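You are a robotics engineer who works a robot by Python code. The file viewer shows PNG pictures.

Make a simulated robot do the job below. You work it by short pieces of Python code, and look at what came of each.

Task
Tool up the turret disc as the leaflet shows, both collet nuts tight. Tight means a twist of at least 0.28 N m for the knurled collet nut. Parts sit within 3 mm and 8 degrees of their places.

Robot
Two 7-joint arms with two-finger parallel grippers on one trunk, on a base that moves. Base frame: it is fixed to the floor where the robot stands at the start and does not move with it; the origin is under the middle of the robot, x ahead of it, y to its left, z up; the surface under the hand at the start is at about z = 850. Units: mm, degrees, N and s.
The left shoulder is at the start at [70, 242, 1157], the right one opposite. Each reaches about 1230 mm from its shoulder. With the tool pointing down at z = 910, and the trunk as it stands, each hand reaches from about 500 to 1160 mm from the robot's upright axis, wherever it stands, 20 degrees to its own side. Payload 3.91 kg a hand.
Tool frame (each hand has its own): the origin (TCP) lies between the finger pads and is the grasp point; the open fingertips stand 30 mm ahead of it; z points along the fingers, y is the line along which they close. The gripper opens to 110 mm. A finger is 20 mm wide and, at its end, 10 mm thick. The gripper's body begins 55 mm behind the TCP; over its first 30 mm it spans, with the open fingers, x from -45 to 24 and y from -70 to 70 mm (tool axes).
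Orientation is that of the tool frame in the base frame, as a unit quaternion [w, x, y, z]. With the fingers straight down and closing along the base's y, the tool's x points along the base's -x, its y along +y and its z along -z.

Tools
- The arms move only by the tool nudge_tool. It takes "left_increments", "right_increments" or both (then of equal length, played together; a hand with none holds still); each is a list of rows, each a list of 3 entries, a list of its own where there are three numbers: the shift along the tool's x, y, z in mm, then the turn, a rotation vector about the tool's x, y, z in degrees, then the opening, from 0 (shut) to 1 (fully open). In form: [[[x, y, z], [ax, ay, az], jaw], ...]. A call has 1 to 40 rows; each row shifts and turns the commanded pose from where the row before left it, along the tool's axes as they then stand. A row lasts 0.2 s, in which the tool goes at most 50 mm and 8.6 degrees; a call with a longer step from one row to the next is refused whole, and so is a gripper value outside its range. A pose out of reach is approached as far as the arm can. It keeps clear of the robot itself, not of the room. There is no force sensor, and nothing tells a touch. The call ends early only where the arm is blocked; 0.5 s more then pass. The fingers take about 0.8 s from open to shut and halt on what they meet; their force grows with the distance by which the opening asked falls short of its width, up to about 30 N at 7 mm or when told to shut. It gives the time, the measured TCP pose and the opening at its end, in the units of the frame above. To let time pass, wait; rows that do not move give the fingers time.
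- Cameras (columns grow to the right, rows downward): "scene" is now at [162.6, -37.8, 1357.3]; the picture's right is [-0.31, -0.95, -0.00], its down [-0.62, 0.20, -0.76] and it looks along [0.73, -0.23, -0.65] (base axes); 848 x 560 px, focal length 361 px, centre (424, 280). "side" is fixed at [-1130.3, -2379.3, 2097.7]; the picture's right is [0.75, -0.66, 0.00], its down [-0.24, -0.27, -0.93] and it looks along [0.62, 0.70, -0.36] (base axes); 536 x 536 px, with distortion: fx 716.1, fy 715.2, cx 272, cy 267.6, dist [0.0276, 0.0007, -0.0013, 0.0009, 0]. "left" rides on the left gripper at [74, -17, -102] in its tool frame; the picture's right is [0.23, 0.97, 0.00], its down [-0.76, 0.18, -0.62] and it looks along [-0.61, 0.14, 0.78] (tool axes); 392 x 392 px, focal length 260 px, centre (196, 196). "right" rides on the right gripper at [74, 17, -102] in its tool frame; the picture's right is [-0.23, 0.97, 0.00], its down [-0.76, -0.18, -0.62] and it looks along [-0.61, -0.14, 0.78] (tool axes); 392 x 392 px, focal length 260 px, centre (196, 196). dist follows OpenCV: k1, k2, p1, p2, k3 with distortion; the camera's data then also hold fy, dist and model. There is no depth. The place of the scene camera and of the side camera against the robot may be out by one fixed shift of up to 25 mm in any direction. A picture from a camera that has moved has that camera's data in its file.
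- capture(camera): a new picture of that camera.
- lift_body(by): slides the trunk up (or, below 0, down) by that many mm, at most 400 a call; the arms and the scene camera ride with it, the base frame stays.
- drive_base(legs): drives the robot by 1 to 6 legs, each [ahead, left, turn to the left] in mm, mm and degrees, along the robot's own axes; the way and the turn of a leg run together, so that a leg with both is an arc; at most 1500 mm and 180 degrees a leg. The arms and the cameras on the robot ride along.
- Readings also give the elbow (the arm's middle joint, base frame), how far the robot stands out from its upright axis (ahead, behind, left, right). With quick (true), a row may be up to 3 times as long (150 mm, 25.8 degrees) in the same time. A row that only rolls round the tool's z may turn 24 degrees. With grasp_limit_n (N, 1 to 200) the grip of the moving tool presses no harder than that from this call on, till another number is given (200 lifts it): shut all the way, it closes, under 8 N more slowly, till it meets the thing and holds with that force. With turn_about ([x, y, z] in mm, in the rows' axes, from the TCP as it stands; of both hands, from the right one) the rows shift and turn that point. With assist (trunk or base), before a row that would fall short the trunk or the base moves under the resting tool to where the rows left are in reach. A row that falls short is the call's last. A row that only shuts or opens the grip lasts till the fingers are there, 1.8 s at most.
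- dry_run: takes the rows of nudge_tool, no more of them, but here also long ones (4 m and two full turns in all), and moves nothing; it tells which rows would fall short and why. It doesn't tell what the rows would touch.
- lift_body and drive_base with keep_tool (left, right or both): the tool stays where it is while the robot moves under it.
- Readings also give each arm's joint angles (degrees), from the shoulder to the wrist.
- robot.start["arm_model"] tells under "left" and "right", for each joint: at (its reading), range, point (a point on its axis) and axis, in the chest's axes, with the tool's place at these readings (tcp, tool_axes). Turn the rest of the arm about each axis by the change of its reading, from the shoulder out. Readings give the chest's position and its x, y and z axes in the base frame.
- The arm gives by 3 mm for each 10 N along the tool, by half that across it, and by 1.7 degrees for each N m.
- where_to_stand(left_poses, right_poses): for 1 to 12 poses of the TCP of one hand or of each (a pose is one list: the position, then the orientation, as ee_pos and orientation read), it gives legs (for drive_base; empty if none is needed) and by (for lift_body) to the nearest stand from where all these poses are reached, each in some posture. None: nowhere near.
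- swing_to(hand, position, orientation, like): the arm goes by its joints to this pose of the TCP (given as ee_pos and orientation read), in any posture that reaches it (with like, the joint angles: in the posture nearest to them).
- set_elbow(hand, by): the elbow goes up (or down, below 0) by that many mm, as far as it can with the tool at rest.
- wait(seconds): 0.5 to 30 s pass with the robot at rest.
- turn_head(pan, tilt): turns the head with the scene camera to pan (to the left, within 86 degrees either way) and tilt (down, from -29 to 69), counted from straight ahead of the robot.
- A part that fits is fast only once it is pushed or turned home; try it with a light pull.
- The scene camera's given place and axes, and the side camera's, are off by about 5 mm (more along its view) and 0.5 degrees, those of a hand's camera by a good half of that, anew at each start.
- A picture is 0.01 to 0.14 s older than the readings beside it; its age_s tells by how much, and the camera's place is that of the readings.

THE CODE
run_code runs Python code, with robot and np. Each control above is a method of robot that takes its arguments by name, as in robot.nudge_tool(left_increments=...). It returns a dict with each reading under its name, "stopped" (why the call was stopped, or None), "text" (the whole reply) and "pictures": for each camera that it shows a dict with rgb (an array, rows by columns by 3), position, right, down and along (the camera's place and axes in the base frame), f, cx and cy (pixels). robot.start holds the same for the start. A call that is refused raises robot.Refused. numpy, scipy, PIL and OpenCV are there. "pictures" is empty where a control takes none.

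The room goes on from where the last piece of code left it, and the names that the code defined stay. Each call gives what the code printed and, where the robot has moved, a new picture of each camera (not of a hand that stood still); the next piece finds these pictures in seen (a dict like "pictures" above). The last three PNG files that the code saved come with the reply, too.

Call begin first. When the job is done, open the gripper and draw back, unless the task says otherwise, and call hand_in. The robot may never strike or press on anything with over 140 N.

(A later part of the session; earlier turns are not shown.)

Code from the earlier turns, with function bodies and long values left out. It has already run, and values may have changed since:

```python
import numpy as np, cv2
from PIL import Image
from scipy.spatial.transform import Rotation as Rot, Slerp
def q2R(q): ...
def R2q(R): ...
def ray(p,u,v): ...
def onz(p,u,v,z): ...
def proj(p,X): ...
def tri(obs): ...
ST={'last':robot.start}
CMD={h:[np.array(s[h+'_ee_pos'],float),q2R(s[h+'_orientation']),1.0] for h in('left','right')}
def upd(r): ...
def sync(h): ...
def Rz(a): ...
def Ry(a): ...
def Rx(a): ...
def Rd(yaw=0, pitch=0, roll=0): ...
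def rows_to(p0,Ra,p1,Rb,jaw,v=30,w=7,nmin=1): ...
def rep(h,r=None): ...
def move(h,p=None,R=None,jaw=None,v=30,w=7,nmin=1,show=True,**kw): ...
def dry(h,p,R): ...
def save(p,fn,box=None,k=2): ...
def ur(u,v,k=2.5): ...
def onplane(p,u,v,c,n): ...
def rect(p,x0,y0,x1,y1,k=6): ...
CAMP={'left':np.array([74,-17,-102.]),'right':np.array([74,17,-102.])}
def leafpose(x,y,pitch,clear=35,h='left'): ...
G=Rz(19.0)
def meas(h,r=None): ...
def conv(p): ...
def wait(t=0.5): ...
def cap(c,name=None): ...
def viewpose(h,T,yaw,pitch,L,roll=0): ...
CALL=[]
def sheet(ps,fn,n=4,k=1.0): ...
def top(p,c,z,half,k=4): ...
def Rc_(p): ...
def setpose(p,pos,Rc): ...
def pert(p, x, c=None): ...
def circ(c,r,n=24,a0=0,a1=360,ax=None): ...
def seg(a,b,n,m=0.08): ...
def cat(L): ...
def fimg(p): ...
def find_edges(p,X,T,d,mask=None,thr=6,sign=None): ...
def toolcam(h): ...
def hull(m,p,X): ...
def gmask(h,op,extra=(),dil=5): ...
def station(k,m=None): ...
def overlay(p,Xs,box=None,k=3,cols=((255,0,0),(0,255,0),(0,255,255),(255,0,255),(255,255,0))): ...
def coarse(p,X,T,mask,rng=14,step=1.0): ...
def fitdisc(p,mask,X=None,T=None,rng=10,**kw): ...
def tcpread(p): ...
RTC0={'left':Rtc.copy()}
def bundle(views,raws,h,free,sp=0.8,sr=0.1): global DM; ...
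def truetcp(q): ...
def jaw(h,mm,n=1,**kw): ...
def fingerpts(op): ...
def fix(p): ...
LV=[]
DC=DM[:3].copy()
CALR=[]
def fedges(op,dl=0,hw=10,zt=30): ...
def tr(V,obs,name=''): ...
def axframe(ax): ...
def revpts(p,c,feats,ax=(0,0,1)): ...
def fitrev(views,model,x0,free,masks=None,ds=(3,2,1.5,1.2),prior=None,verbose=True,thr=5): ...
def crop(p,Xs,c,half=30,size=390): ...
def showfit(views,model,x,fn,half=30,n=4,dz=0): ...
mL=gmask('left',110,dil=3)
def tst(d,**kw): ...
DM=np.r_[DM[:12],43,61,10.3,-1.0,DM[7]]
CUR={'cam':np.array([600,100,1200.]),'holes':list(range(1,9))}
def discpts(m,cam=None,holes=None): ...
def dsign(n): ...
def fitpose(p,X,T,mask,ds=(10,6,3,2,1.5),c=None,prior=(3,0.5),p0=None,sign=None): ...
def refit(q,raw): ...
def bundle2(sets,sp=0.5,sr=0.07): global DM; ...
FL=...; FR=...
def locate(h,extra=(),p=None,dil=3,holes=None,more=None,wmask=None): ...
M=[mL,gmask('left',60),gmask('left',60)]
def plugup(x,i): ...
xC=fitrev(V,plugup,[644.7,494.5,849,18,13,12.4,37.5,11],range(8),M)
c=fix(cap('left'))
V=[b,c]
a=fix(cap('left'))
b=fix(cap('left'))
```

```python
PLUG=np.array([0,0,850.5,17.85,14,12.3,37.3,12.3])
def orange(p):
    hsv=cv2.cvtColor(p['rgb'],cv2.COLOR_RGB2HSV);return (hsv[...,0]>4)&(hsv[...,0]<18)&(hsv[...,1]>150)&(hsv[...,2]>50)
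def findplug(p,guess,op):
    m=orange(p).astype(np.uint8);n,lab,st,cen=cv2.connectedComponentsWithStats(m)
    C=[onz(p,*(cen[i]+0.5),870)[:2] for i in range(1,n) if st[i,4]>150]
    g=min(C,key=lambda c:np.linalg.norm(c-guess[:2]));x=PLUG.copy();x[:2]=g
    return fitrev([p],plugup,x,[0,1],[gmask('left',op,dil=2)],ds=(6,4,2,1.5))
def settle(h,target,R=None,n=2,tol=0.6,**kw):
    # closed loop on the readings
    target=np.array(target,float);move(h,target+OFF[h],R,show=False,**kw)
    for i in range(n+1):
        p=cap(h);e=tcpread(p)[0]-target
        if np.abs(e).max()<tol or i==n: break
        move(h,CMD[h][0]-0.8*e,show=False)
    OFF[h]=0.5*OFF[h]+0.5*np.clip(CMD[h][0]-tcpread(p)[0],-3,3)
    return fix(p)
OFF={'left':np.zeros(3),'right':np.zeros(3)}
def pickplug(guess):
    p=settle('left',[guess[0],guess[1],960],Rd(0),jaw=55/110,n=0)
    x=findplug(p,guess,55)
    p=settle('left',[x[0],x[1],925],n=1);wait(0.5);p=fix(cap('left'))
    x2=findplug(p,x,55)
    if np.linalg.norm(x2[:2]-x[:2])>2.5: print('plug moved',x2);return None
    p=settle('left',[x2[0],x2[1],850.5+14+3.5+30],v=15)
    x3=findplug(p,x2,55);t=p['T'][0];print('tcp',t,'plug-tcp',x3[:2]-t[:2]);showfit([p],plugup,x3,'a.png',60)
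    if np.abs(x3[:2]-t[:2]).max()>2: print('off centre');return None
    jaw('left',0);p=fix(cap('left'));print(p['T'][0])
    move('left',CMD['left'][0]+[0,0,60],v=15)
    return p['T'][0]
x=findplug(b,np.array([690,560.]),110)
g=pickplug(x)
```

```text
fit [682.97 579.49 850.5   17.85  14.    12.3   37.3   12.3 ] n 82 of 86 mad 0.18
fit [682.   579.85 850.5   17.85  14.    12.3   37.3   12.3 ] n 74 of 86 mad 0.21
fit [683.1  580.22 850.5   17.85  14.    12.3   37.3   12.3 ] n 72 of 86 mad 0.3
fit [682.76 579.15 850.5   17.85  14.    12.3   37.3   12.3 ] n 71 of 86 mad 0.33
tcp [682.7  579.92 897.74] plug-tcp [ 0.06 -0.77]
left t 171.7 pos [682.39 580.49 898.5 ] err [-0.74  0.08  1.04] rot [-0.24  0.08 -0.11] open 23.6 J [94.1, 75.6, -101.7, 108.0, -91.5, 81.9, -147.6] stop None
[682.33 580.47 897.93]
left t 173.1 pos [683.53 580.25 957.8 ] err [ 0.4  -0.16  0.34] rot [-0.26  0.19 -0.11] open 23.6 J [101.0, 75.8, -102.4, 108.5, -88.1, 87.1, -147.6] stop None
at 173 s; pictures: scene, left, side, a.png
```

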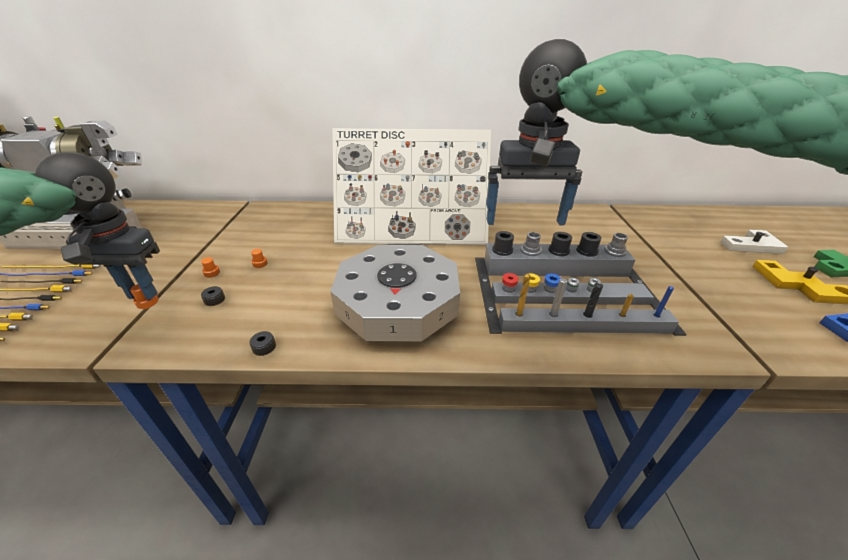

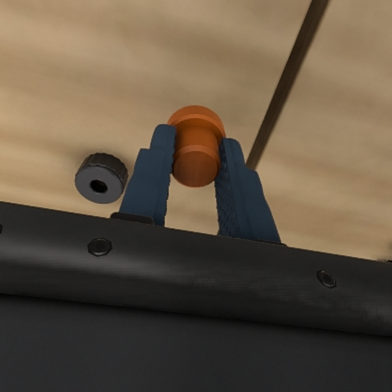

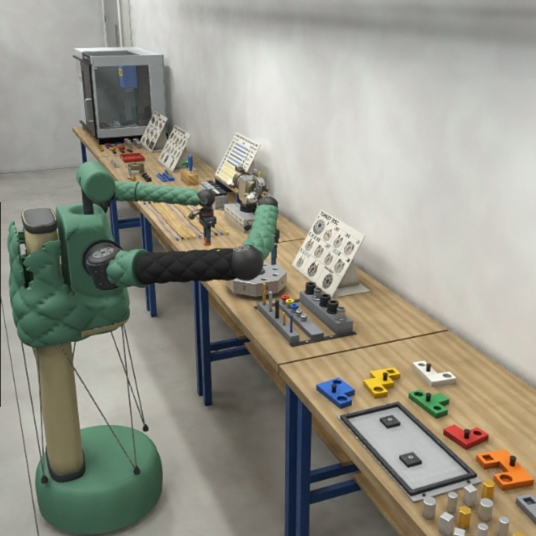

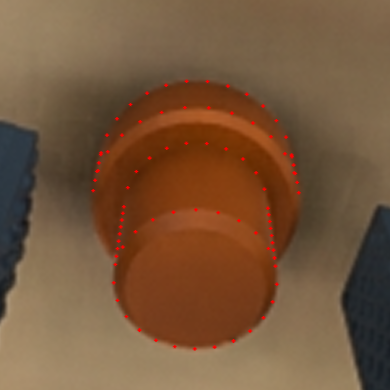

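```python
move('left',[700,450,1100],show=False)
HL=np.array([720,190,1120.]);RL=Rd(0,0,-90);RR=Rd(-90,-90)
print(dry('left',HL,RL));print(dry('right',HL+[0,-150,0],RR))
move('left',HL,RL);print(G@ST['last']['left_elbow'])
```

```text
every row is in reach
every row is in reach
left t 178.7 pos [ 717.29  190.72 1119.8 ] err [-2.71  0.72 -0.2 ] rot [0.23 0.12 0.2 ] open 23.6 J [68.8, 57.9, -66.3, 111.6, -19.6, 40.0, -166.0] stop None
[ 365.87  739.51 1055.9 ]
at 179 s; pictures: scene, left, side
```

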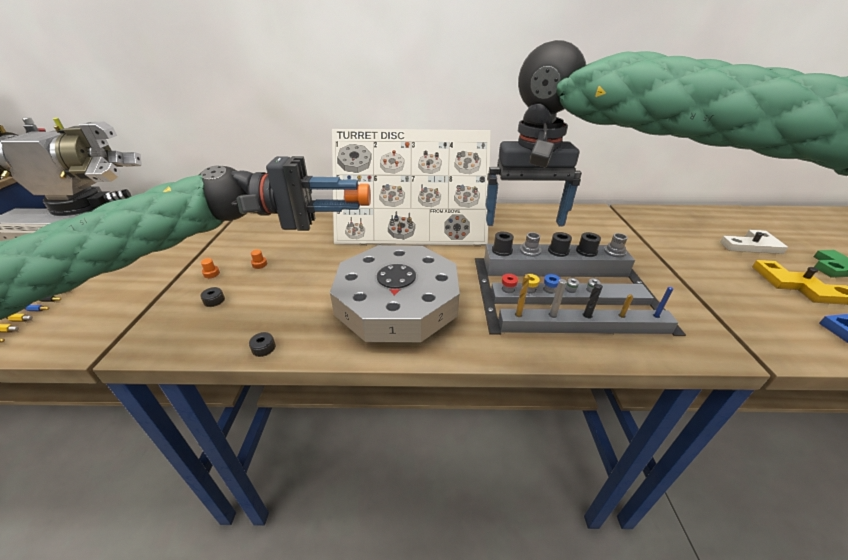

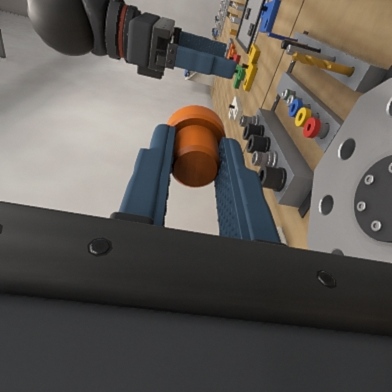

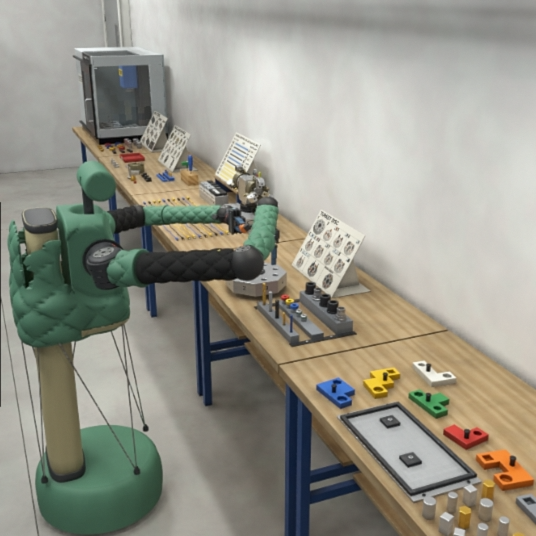

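```python
move('right',[720,-60,1120],Rd(-90),jaw=62/110,show=False)
move('right',[720,20,1120],RR);print(G@ST['last']['right_elbow'])
def plugmodel(c,ax):
    # c: centre of the head's outer face, ax: toward the shank
    return np.asarray(c),ax
def plug_from_head(x,i):  # seen from the head's side; x: centre(3), axis tilt(2) about base E
    ax=PF['E']@np.array([x[3]/57.3,x[4]/57.3,1.]);R=PLUG[3]
    return x[:3],[('ring',R-0.3,0.8,95,265,18),('ring',R-1,0,-70,70,14),('ring',R,13,-80,80,16),('sil',R,1.5,R,12.5,6)]+PF.get('more',[]),ax
def plug_from_shank(x,i):
    ax=PF['E']@np.array([x[3]/57.3,x[4]/57.3,1.]);R=PLUG[3]
    return x[:3],[('ring',R,1,-75,75,14),('ring',R,13,-60,60,10),('ring',12.3,14,-50,50,8),('ring',12.3,37.3,120,240,10),('ring',12.3,37.3,-50,50,8)],ax
PF={}
p=settle('right',[720,190-47.4-30-25,1120],n=0)
pl=fix(cap('left'));tl,Rl=pl['T']
PF['E']=axframe(-Rl[:,2]);x0=np.r_[tl+Rl@[0,0,47.4],0,0]
xl=fitrev([pl],plug_from_shank,x0,[0,1,2,3,4],[gmask('left',24,dil=0)],prior=[1,1,1,1,1])
xr=fitrev([p],plug_from_head,x0,[0,1,2,3,4],[gmask('right',62,dil=2)],prior=[1,1,1,1,1],ds=(5,3,2,1.5))
print(x0);showfit([pl],plug_from_shank,xl,'a.png',55);showfit([p],plug_from_head,xr,'b.png',45)
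```

```text
right t 184.8 pos [ 717.72   21.44 1118.8 ] err [-2.28  1.44 -1.2 ] rot [-0.23 -0.04 -0.11] open 61.6 J [64.1, 47.4, -60.1, 112.1, -36.7, 34.9, -62.1] stop None
[ 422.17 -562.61 1001.4 ]
fit [ 718.84  144.35 1118.77   -0.42    0.24] n 34 of 50 mad 0.45
fit [ 720.09  141.   1120.62    4.44    1.66] n 58 of 60 mad 0.48
[ 718.52  144.98 1118.51    0.      0.  ]
at 186 s; pictures: scene, right, side, a.png, b.png
```

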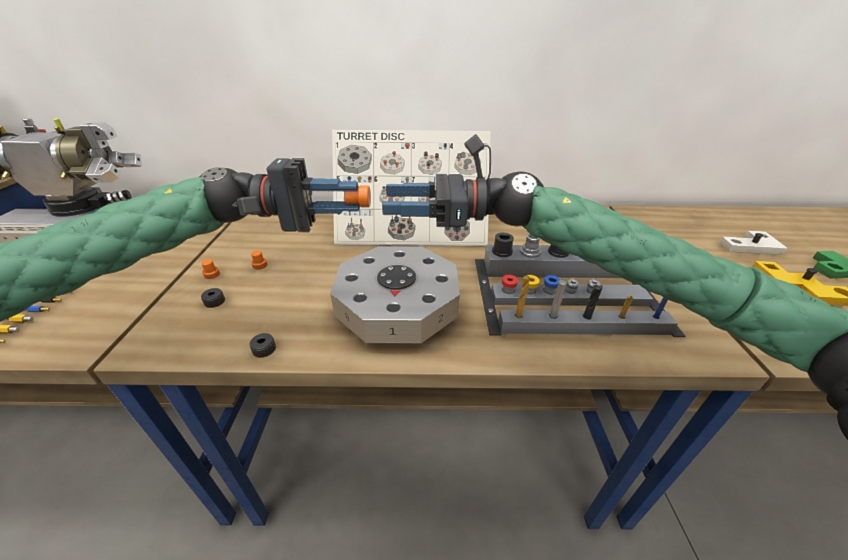

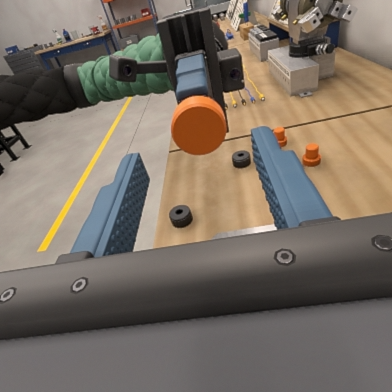

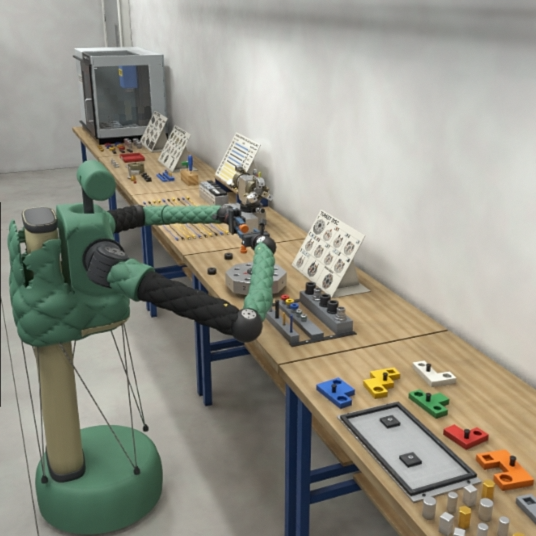

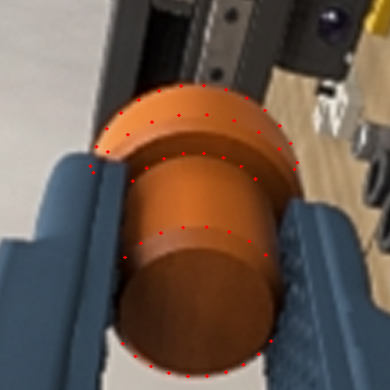

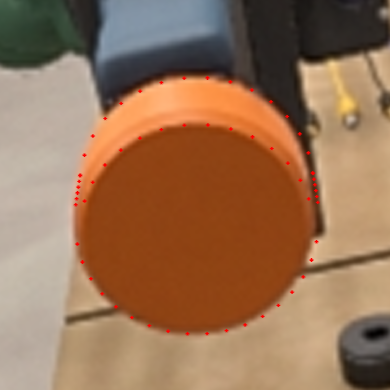

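```python
def elbows(): return [G@ST['last'][h+'_elbow'] for h in('left','right')]
upd(robot.set_elbow(hand='right',by=100));print(elbows());rep('right')
def both(x,i): return (plug_from_shank if i==0 else plug_from_head)(x,i)
def seeplug(show=True):
    wait(0.5);pl=fix(cap('left'));pr=fix(cap('right'));tl,Rl=pl['T']
    PF['E']=axframe(-Rl[:,2]);x0=np.r_[tl+Rl@[0,0,47.6],0,0]
    x=fitrev([pl,pr],both,x0,[0,1,2,3,4],[gmask('left',24,dil=0),gmask('right',pr['open'],dil=1)],prior=[1.5,1.5,1.5,.3,.3],ds=(5,3,2,1.5))
    if show: showfit([pl,pr],both,x,'a.png',55)
    tr_,Rr=pr['T'];print('plug in right tool',Rr.T@(x[:3]-tr_),'in left',Rl.T@(x[:3]-tl))
    return x,Rr.T@(x[:3]-tr_)
x,d=seeplug()
WANT=np.array([0,0,30-11.5])
move('right',CMD['right'][0]+CMD['right'][1]@(d-WANT-[0,0,15]),v=15,show=False)
x,d=seeplug()
move('right',CMD['right'][0]+CMD['right'][1]@(d-WANT),v=8,show=False)
x,d=seeplug()
```

```text
[array([ 368.07,  738.36, 1054.8 ]), array([ 473.37, -543.92, 1104.3 ])]
right t 187.1 pos [ 717.18   89.04 1117.9 ] err [-2.82  1.44 -2.1 ] rot [-0.36  0.06 -0.11] open 61.6 J [82.0, 45.1, -83.7, 111.6, -11.6, 24.0, -83.4] stop None
fit [ 719.38  143.95 1119.79    0.77    0.39] n 87 of 110 mad 0.65
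plug in right tool [ 2.92  1.6  54.79] in left [-0.37 -0.2  47.8 ]
fit [ 719.21  144.13 1119.66    1.11    1.06] n 86 of 110 mad 0.73
plug in right tool [ 0.07  0.02 34.15] in left [ 0.14  0.1  47.85]
fit [ 720.11  144.36 1119.92    1.52   -0.21] n 90 of 110 mad 0.58
plug in right tool [ 0.39 -1.01 19.84] in left [-0.86 -0.11 47.59]
at 190 s; pictures: scene, right, side, a.png
```

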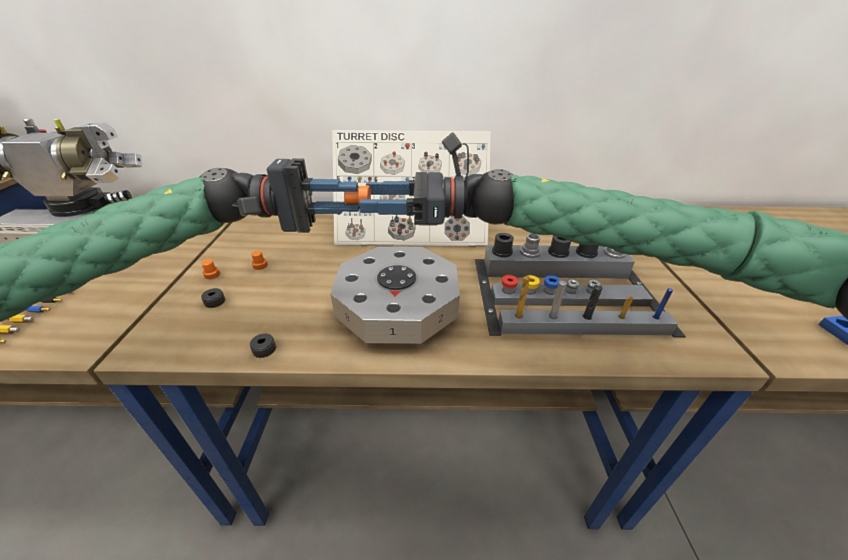

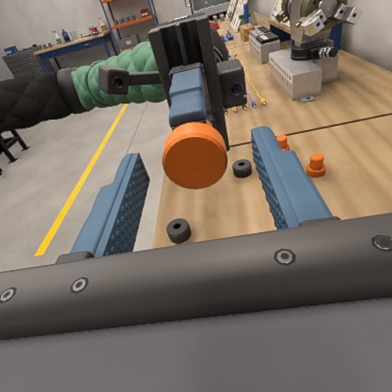

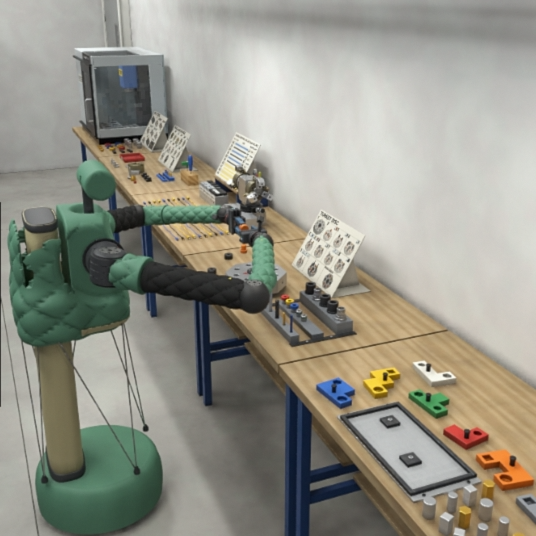

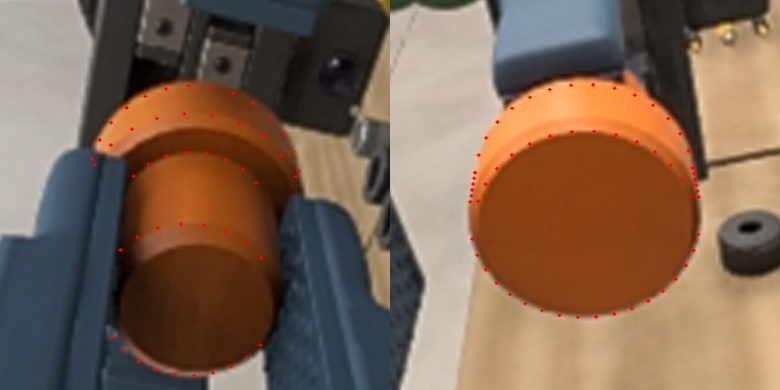

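```python
pl=fix(cap('left'));pr=fix(cap('right'))
def both2(x,i):
    ax=PF['E']@np.array([x[3]/57.3,x[4]/57.3,1.]);R,t,c,r,H,c2=x[5:11]
    if i==0: ft=[('ring',R,c,-75,75,14),('ring',R,t-c,-50,50,8),('ring',R-c,t,-50,50,8),('ring',r,t,-50,50,8),('ring',r,H-c2,-50,50,8),('ring',r-c2,H,-60,60,8),('ring',r-c2,H,130,230,8)]
    else: ft=[('ring',R-c,0,140,220,8),('ring',R-c,0,-70,70,14),('ring',R,c,95,120,3),('ring',R,c,240,265,3),('ring',R,t-c,-80,80,16),('sil',R,c,R,t-c,6)]
    return x[:3]+(x[11:14] if i==1 else 0),ft,ax
x2=fitrev([pl,pr],both2,np.r_[x[:3],0,0,18,15.5,1.5,12.3,39,1.5,0,0,0],range(14),[gmask('left',24,dil=0),gmask('right',62,dil=1)],prior=[2,2,2,.2,.2,2,2,1,1,2,1,.3,.3,.3],ds=(3,2,1.5,1.2),thr=3)
showfit([pl,pr],both2,x2,'a.png',45)
tr_,Rr=pr['T'];print(Rr.T@(x2[:3]+x2[11:14]-tr_));tl,Rl=pl['T'];print(Rl.T@(x2[:3]-tl))
```

```text
fit [ 719.24  143.9  1120.14   -0.44    0.03   17.81   16.63    1.47   12.43   40.34    2.06    0.98    0.12    0.12] n 102 of 118 mad 0.21
[ 0.73 -0.91 19.5 ]
[ 0.02 -0.32 48.05]
at 190 s; pictures: a.png
```

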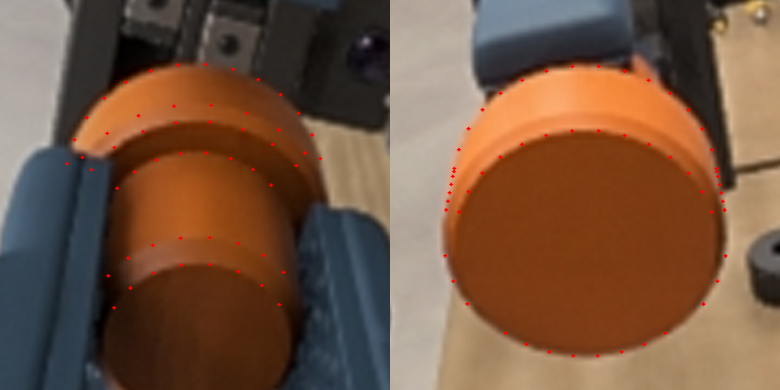

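```python
PP=x2[5:11].copy()
move('right',CMD['right'][0]+CMD['right'][1]@np.array([0.7,-0.9,2.3]),v=8,show=False)
jaw('right',0)
jaw('left',60)
move('left',CMD['left'][0]+[0,70,0],v=20)
move('left',[760,450,1080],Rd(0),show=False)
move('right',[720,60,1100],Rd(-90));print(elbows())
p=cap('right');save(p,'a.png',(110,60,290,240),5)
```

```text
right t 191.9 pos [ 719.59  127.52 1120.2 ] err [-1.13  0.68 -3.49] rot [-0.13  0.09  0.11] open 34.5 J [82.8, 41.3, -84.3, 110.4, -12.0, 21.5, -82.7] stop None
left t 193.1 pos [ 719.75  191.25 1120.8 ] err [-0.25  1.25  0.8 ] rot [ 0.11  0.35 -0.22] open 59.5 J [68.5, 57.8, -66.2, 111.4, -19.4, 40.5, -166.3] stop None
left t 194.4 pos [ 721.02  261.59 1121.9 ] err [1.02 1.59 1.9 ] rot [ 0.11  0.35 -0.22] open 59.5 J [55.9, 59.1, -49.1, 109.5, -26.3, 49.5, -159.8] stop None
right t 200.4 pos [ 719.36   60.92 1098.4 ] err [-0.64  0.92 -1.6 ] rot [-0.03  0.16 -0.12] open 34.5 J [134.0, 18.2, -130.2, 104.0, -51.0, 63.0, -28.9] stop None
[array([ 364.86,  749.52, 1162.5 ]), array([ 458.88, -327.97, 1500.2 ])]
at 200 s; pictures: scene, right, left, side, a.png
```

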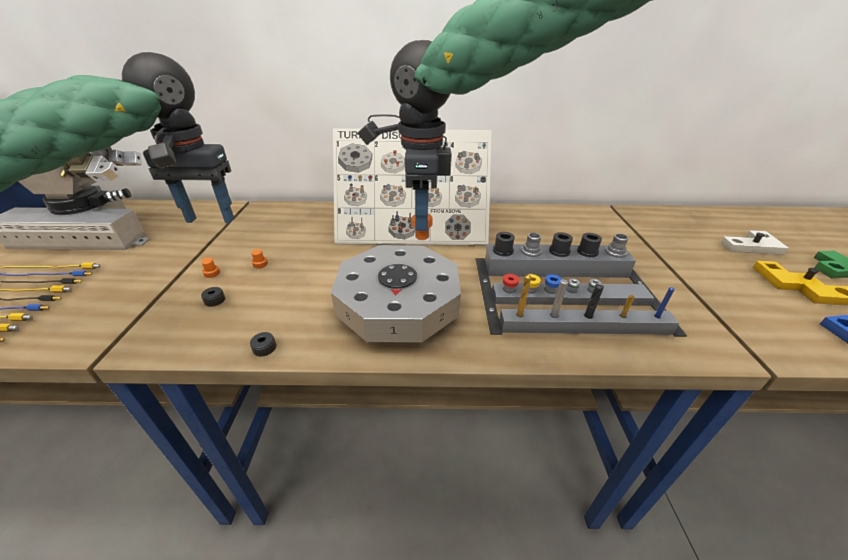

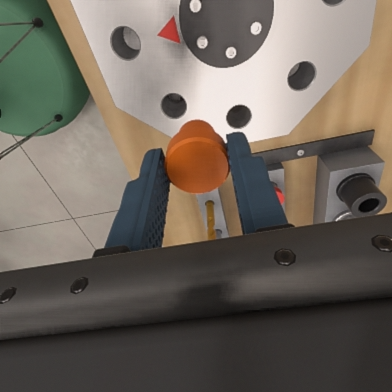

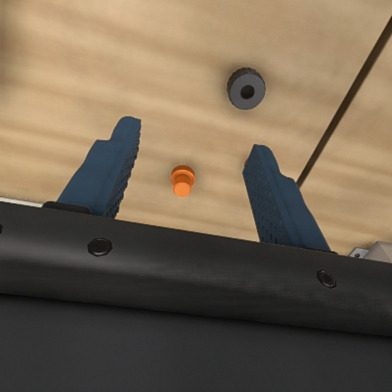

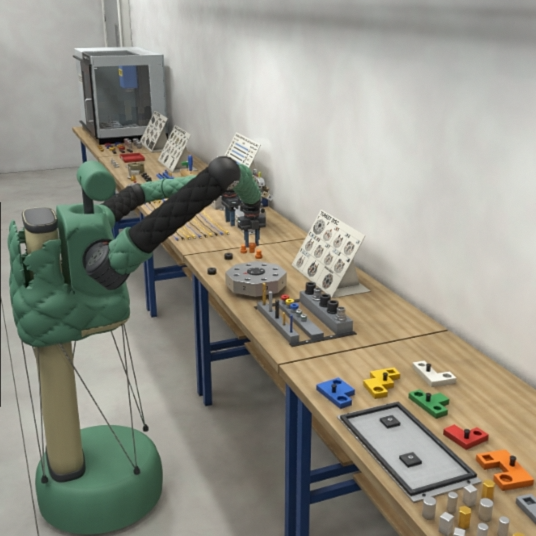

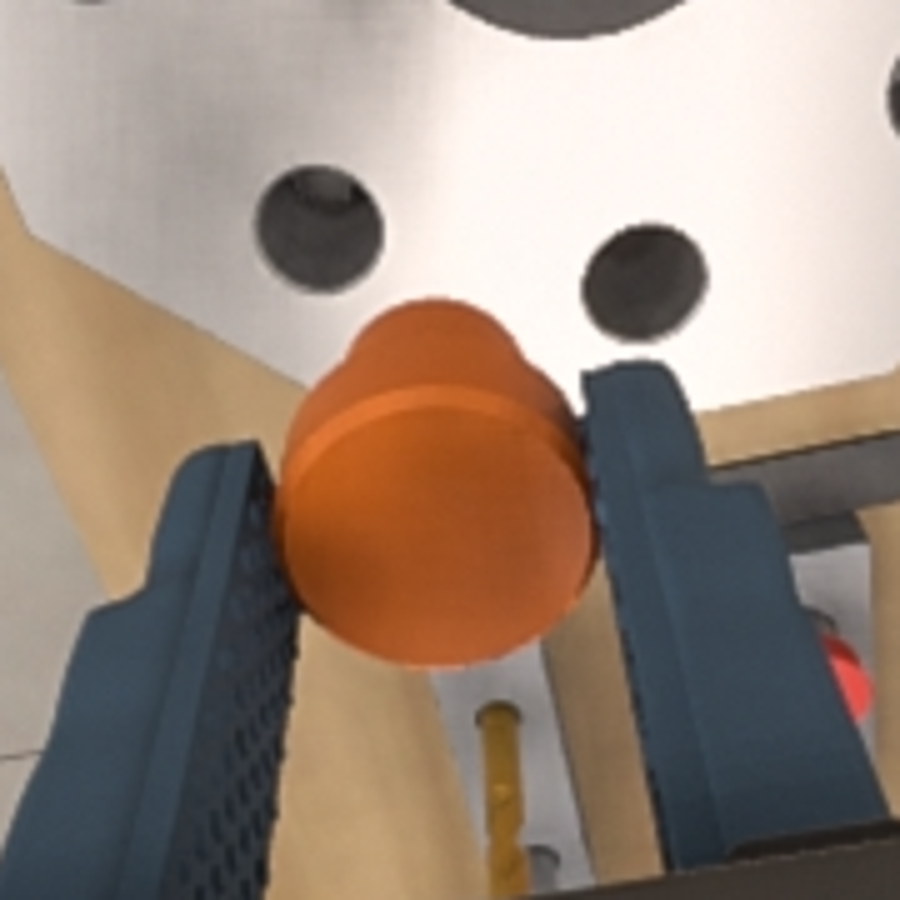

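```python
def intool(p):
    tc=toolcam(p['cam']);tc['rgb']=p['rgb'];return tc
def axv(x): return np.array([x[3]/57.3,x[4]/57.3,1.])/np.linalg.norm([x[3]/57.3,x[4]/57.3,1.])
def plug_inhand(x,i):
    R,t,c,r,H,c2=PP
    return x[:3],[('ring',R-c,0,140,220,10),('ring',R-c,0,-60,60,12),('ring',R,c,-50,50,8),('ring',R,t-c,40,65,4),('ring',R,t-c,-65,-40,4),('ring',r,H-c2,-55,55,14)],axv(x)
def cylpts(c,ax,r,z0,z1): 
    E=axframe(ax);return np.vstack([circ(np.asarray(c)+E[:,2]*z,r,16,ax=E)[0] for z in(z0,z1)])
def aim(yaw,ax):
    R=Rd(yaw);a=R@ax;v=np.cross(a,[0,0,-1.]);return Rot.from_rotvec(v).as_matrix()@R
def hover(h,target,tip,ax,yaw,extra,n=4,tol=0.3,first=True,**kw):
    R=aim(yaw,ax)
    if first: move(h,target-R@tip+OFF[h],R,show=False,v=15)
    for i in range(n+1):
        q=locate(h,extra,**kw);t,Rt=q['true'];e=t+Rt@tip-target
        er=Rot.from_matrix(Rt@R.T).as_rotvec(degrees=True)
        print(' tip err',e,'tilt',er,q['fit'],'read-true',q['T'][0]-t)
        if (np.abs(e[:2]).max()<tol and abs(e[2])<1 and np.abs(er[:2]).max()<0.35) or i==n: break
        dR=Rot.from_rotvec(-0.7*er*(np.abs(er[:2]).max()>=0.3),degrees=True).as_matrix();Rn=dR@CMD[h][1]
        move(h,CMD[h][0]+CMD[h][1]@tip-Rn@tip-0.75*e,Rn,show=False)
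    q['e']=e;return q
move('right',station(2)+[0,0,110],Rd(-135),show=False)
p=cap('right');tc=intool(p)
xp=fitrev([tc],plug_inhand,[0.3,0,17.3,0,0],range(5),[gmask('right',35,dil=0)],prior=[1,.5,1,1,.3],thr=3)
showfit([tc],plug_inhand,xp,'a.png',50)
tip=xp[:3]+axv(xp)*PP[4];EX=[cylpts(xp[:3],axv(xp),18.5,0,16),cylpts(xp[:3],axv(xp),13,0,40)];print(tip)
q=hover('right',station(2)+[0,0,4],tip,axv(xp),-135,EX)
Image.fromarray(overlay(q,[q['X']],(0,0,392,250),3.5)).save('b.png')
```

```text
fit [-0.61  0.19 16.85 -0.82 -0.55] n 44 of 52 mad 0.13
[-1.19 -0.2  57.19]
 tip err [-0.53 -1.47 -0.41] tilt [ 0.04  0.1  -0.13] (111, 0.37) read-true [-0.09 -0.72  0.41]
 tip err [ 0.21 -0.4   0.06] tilt [-0.04  0.09 -0.07] (110, 0.41) read-true [-0.82 -0.78 -0.36]
 tip err [-0.04 -0.3   0.33] tilt [-0.03  0.08 -0.04] (109, 0.43) read-true [-0.78 -0.81 -0.43]
 tip err [-0.65  0.73  0.28] tilt [ 0.02  0.09 -0.08] (108, 0.34) read-true [-0.76 -0.05  0.28]
 tip err [ 0.36  0.59 -0.36] tilt [ 0.02  0.08 -0.07] (107, 0.37) read-true [-0.28 -0.57 -0.5 ]
at 205 s; pictures: scene, right, side, a.png, b.png
```

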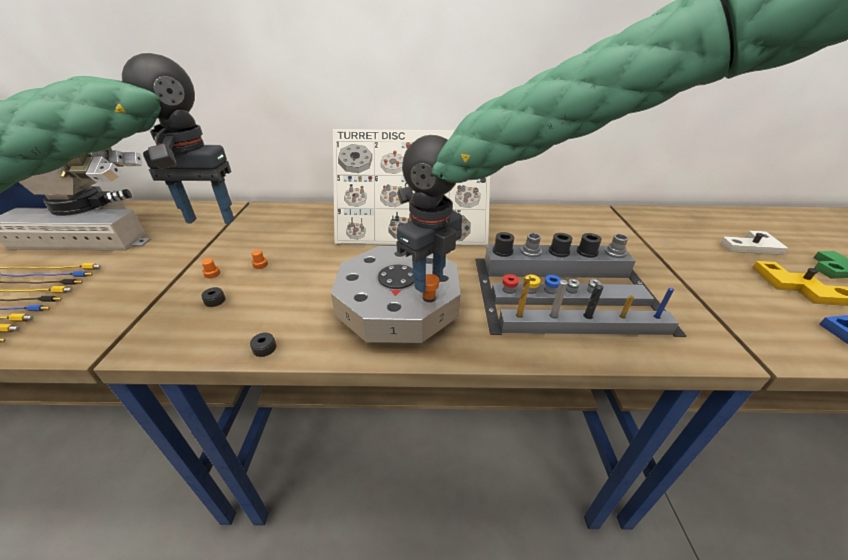

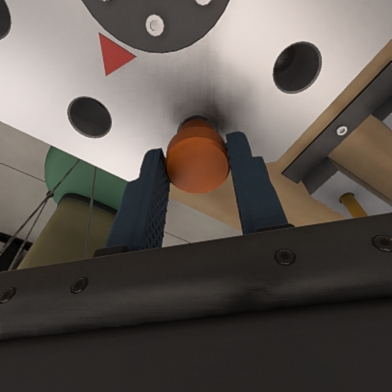

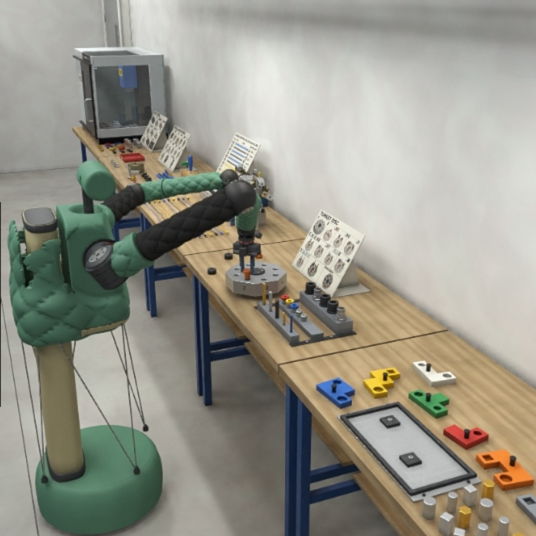

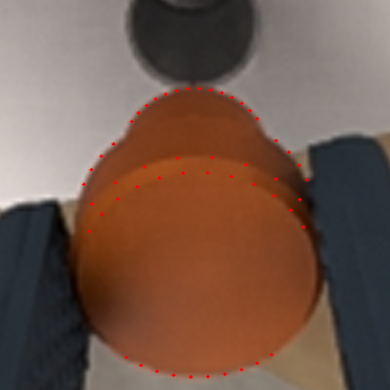

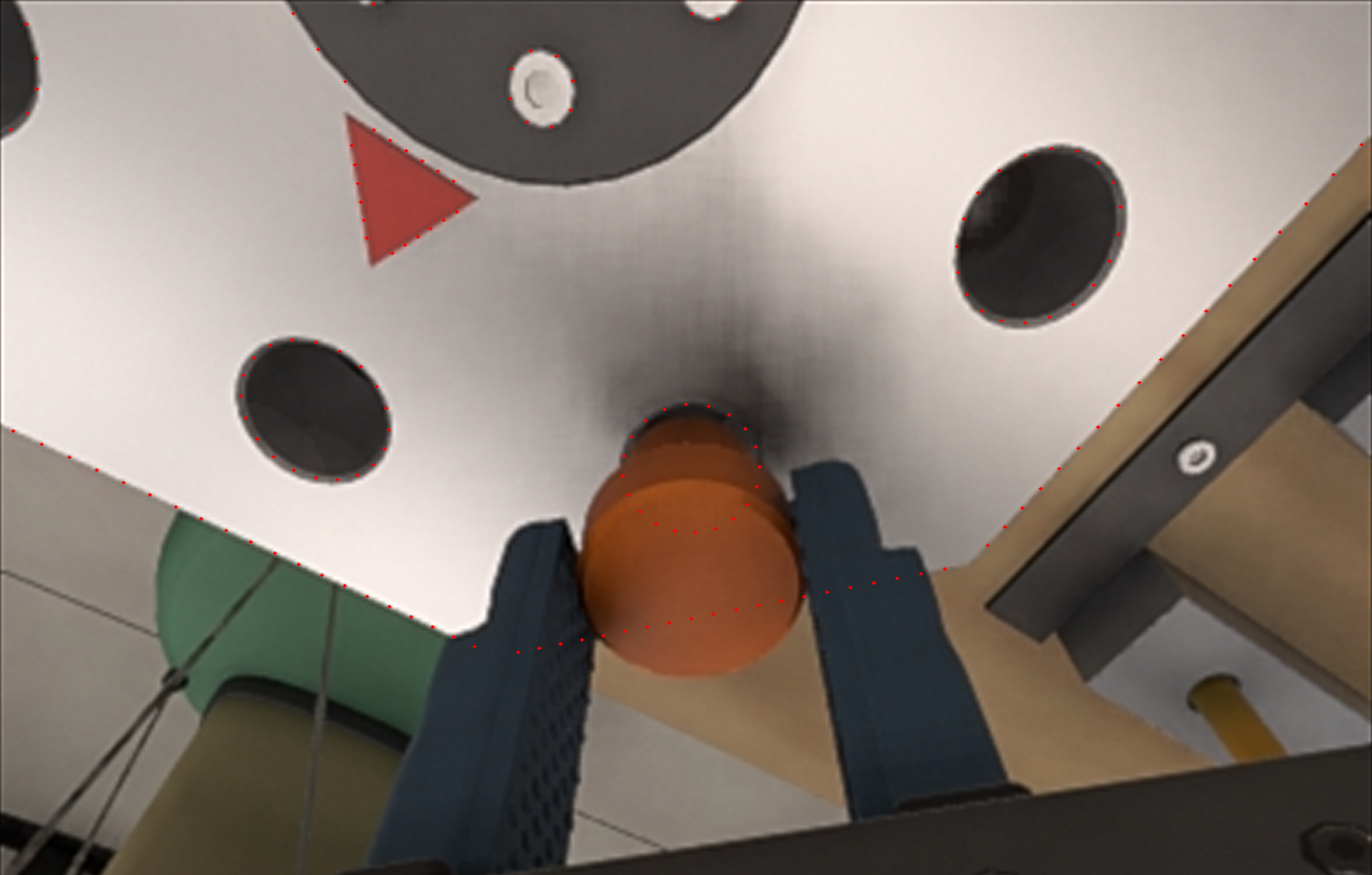

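```python
def down(h,steps,tip,ref,extra,lim=2.0,v=4,**kw):
    """ref: world point where the tip should end; prints the tip's place against it and the lag of the hand"""
    q=locate(h,extra,**kw);z0=q['true'][0][2]-CMD[h][0][2]
    for d in steps:
        move(h,CMD[h][0]-[0,0,d],v=v,show=False);q=locate(h,extra,**kw);t,Rt=q['true'];lag=t[2]-CMD[h][0][2]-z0
        print(' tip-ref',t+Rt@tip-ref,'lag %.1f'%lag,'cmd-true',(CMD[h][0]-t)[:2],'open',q['open'],q['fit'])
        if lag>lim: print(' held back');break
    q['lag']=lag;return q
move('right',CMD['right'][0]-0.4*np.r_[q['e'][:2],0],show=False)
ref=station(2)-[0,0,PP[4]-PP[1]]
q=down('right',[7,8,8,4,2,2],tip,ref,EX)
tc=intool(q);x=fitrev([tc],plug_inhand,xp,range(5),[gmask('right',35,dil=0)],prior=[1,.5,1,1,.3],thr=3)
Image.fromarray(overlay(q,[q['X']],(0,0,392,250),3.5)).save('b.png')
```

```text
tip-ref [ 0.52 -0.25 20.69] lag 0.3 cmd-true [1.19 0.15] open 34.5 (99, 0.44)
 tip-ref [ 0.04 -0.27 13.98] lag 1.6 cmd-true [1.33 0.08] open 34.5 (100, 0.5)
 tip-ref [ 0.05 -0.56  5.82] lag 1.4 cmd-true [1.51 0.49] open 34.5 (91, 0.39)
 tip-ref [ 0.21 -0.54  1.39] lag 1.0 cmd-true [1.43 0.69] open 34.5 (92, 0.31)
 tip-ref [-0.29 -0.49 -0.59] lag 1.0 cmd-true [1.93 0.46] open 34.5 (91, 0.39)
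 tip-ref [-0.21 -0.56 -0.63] lag 3.0 cmd-true [1.92 0.61] open 34.5 (90, 0.42)
 held back
fit [-1.19 -0.12 18.15 -3.19 -1.17] n 37 of 52 mad 0.41
at 210 s; pictures: scene, right, side, b.png
```

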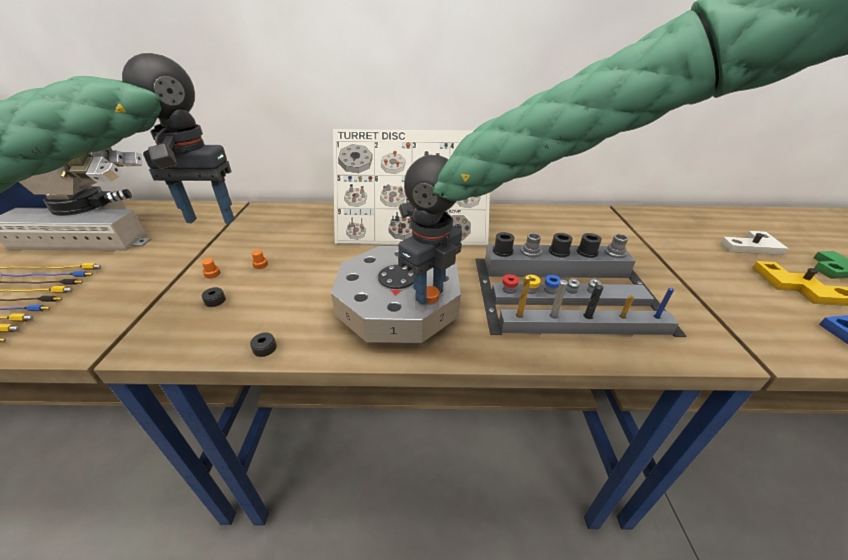

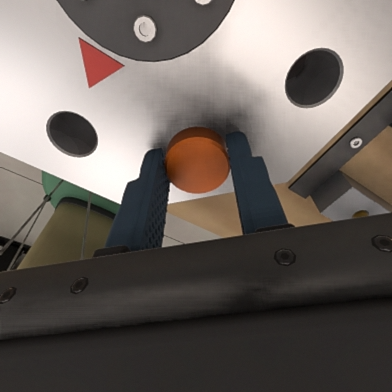

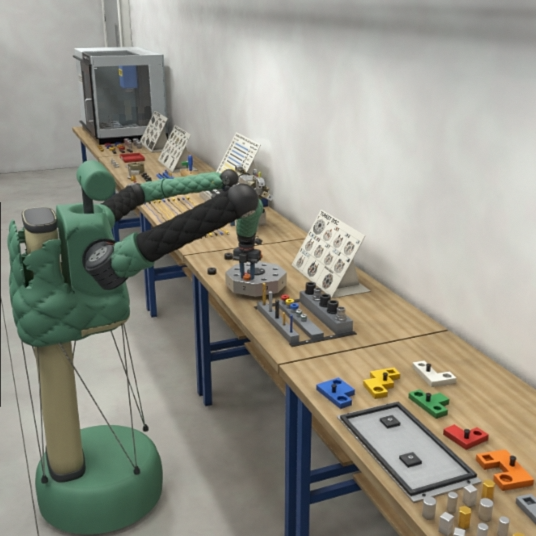

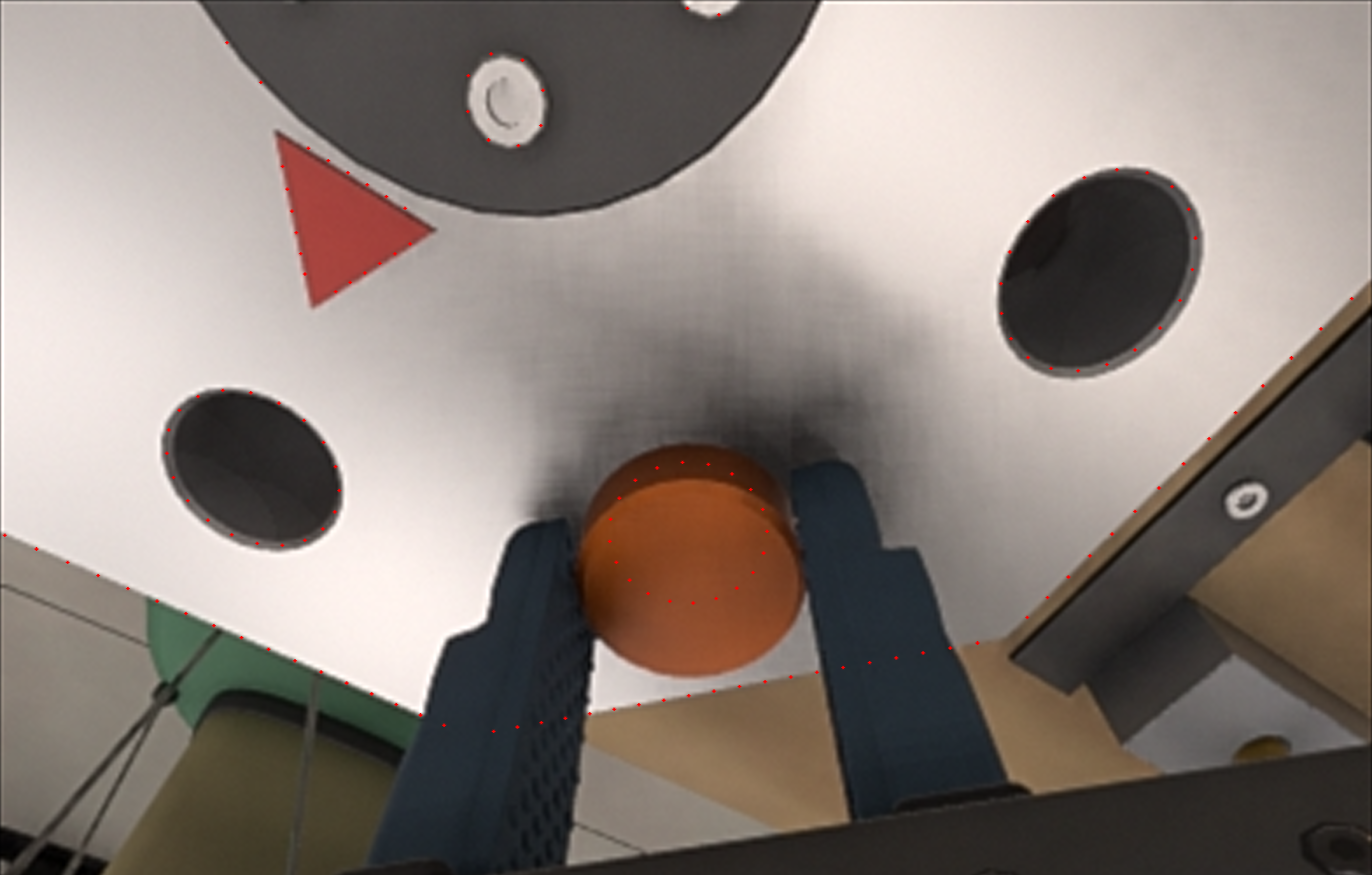

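```python
q=down('right',[2,1.5],tip,ref,EX,lim=10)
q=down('right',[-4,-2,-2,-2],tip,ref,EX,lim=10)
save(q,'a.png',(110,60,290,240),4)
```

```text
tip-ref [-0.31 -0.61 -0.62] lag 2.0 cmd-true [1.9  0.44] open 34.5 (89, 0.37)
 tip-ref [-0.22 -0.61 -0.58] lag 3.5 cmd-true [1.73 0.43] open 34.5 (92, 0.48)
 tip-ref [-0.22 -0.59 -0.6 ] lag -4.0 cmd-true [1.69 0.42] open 34.5 (93, 0.45)
 tip-ref [-0.11 -0.53 -0.51] lag -5.9 cmd-true [1.66 0.46] open 34.5 (92, 0.42)
 tip-ref [-0.04 -0.51  0.49] lag -6.9 cmd-true [1.67 0.42] open 34.5 (92, 0.42)
 tip-ref [ 0.2  -0.51  3.42] lag -6.0 cmd-true [1.55 0.49] open 34.5 (91, 0.43)
at 212 s; pictures: scene, right, side, a.png
```

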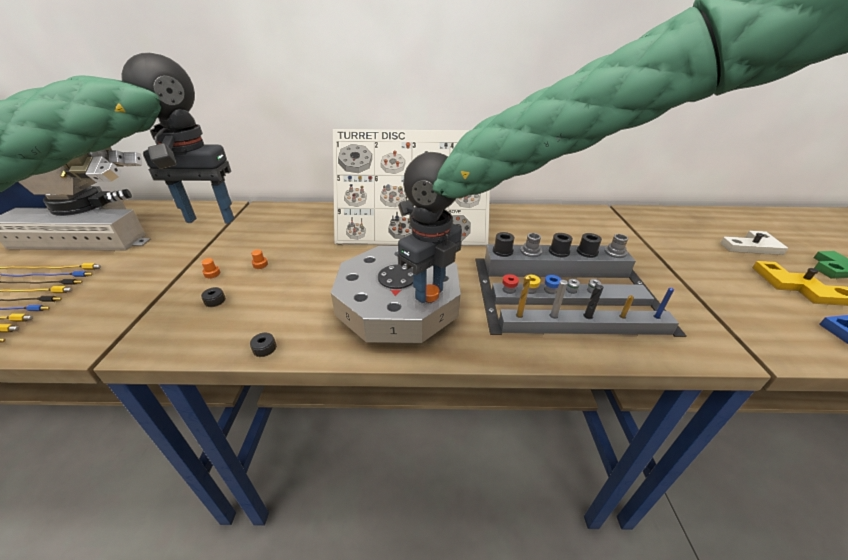

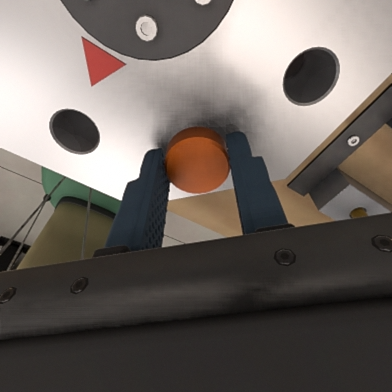

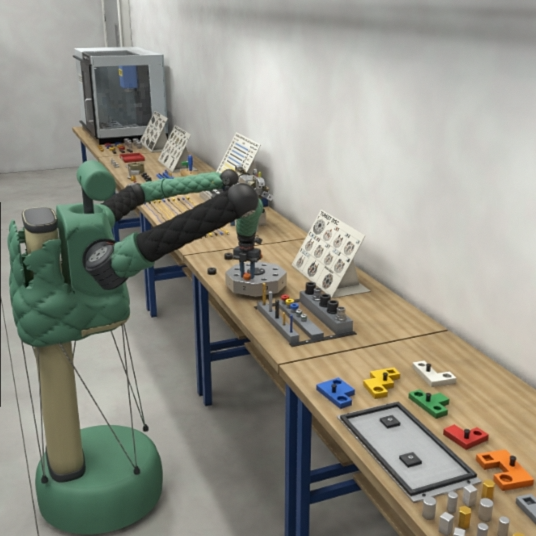

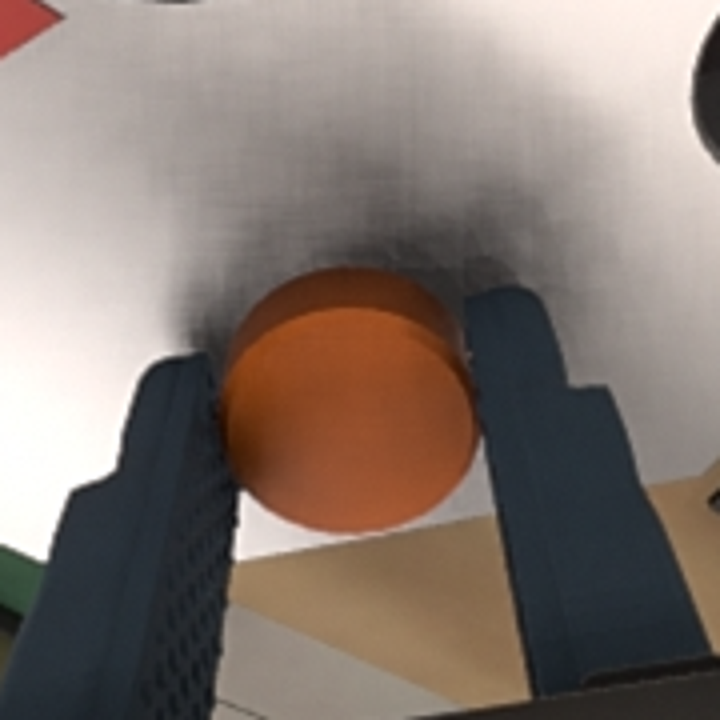

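```python
q=down('right',[3,2.5],tip,ref,EX,lim=10)
jaw('right',55);move('right',CMD['right'][0]+[0,0,60],v=15,show=False)
q=locate('right',holes=[1,3,4,5,6,7,8]);save(q,'b.png',(0,0,392,250),2.5)
CUR['holes']=[1,3,4,5,6,7,8]
move('right',[720,-60,1120],Rd(-90),jaw=62/110,show=False)
PLUG=np.array([0,0,849.9,17.9,16.3,12.45,38.2,12.4])
def plugup(x,i):
    cx,cy,z0,R,h,r,H,rt=x
    return [cx,cy,z0],[('ring',R,1.5,-75,75,14),('sil',R,1.5,R,h-1.5,4),('ring',R,h-1.5,-80,80,14),('ring',r,h,-70,70,10),('sil',r,h+1,r,H-2,8),('ring',rt,H,100,260,12),('ring',rt-2,H+2,-70,70,10)],(0,0,1)
def pickplug(guess):
    move('left',[guess[0],guess[1],1000],Rd(0),jaw=55/110,show=False)
    p=settle('left',[guess[0],guess[1],960],n=0)
    x=findplug(p,guess,55)
    p=settle('left',[x[0],x[1],928],n=1);wait(0.5);p=fix(cap('left'))
    x2=findplug(p,x,55)
    if np.linalg.norm(x2[:2]-x[:2])>2.5: print('plug moved',x2);return None
    p=settle('left',[x2[0],x2[1],899.3],v=15)
    x3=findplug(p,x2,55);t=p['T'][0];print('tcp',t,'plug-tcp',x3[:2]-t[:2]);showfit([p],plugup,x3,'a.png',60)
    if np.abs(x3[:2]-t[:2]).max()>2: print('off centre');return None
    jaw('left',0);p=fix(cap('left'));print(p['T'][0])
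    move('left',CMD['left'][0]+[0,0,60],v=15)
    return p['T'][0]
g=pickplug(np.array([909.4,464.9]))
```

```text
tip-ref [ 0.1  -0.45 -0.35] lag -0.8 cmd-true [1.65 0.49] open 34.5 (93, 0.46)
 tip-ref [ 0.24 -0.53 -0.4 ] lag 1.7 cmd-true [1.52 0.66] open 34.5 (94, 0.37)
right t 214.2 pos [691.61  43.54 958.9 ] err [-1.16 -1.05 -2.11] rot [-0.02  0.27 -0.1 ] open 54.5 J [121.7, 22.1, -128.4, 110.9, -69.2, 57.8, 28.1] stop None
fit [908.43 465.46 849.9   17.9   16.3   12.45  38.2   12.4 ] n 70 of 84 mad 0.21
fit [909.3  465.3  849.9   17.9   16.3   12.45  38.2   12.4 ] n 71 of 84 mad 0.23
fit [909.7  465.09 849.9   17.9   16.3   12.45  38.2   12.4 ] n 70 of 84 mad 0.29
tcp [909.09 465.27 898.98] plug-tcp [ 0.61 -0.18]
left t 225.6 pos [909.11 464.8  899.1 ] err [-0.49  0.34  0.09] rot [-0.26  0.19 -0.  ] open 23.6 J [79.2, 48.5, -79.5, 78.9, -97.4, 90.5, -150.3] stop None
[908.96 464.85 898.41]
left t 226.8 pos [908.25 464.82 958.8 ] err [-1.35  0.36 -0.21] rot [-0.4   0.28  0.11] open 23.8 J [82.5, 48.7, -78.1, 79.5, -96.0, 94.7, -150.0] stop None
at 227 s; pictures: scene, right, left, side, b.png, a.png
```

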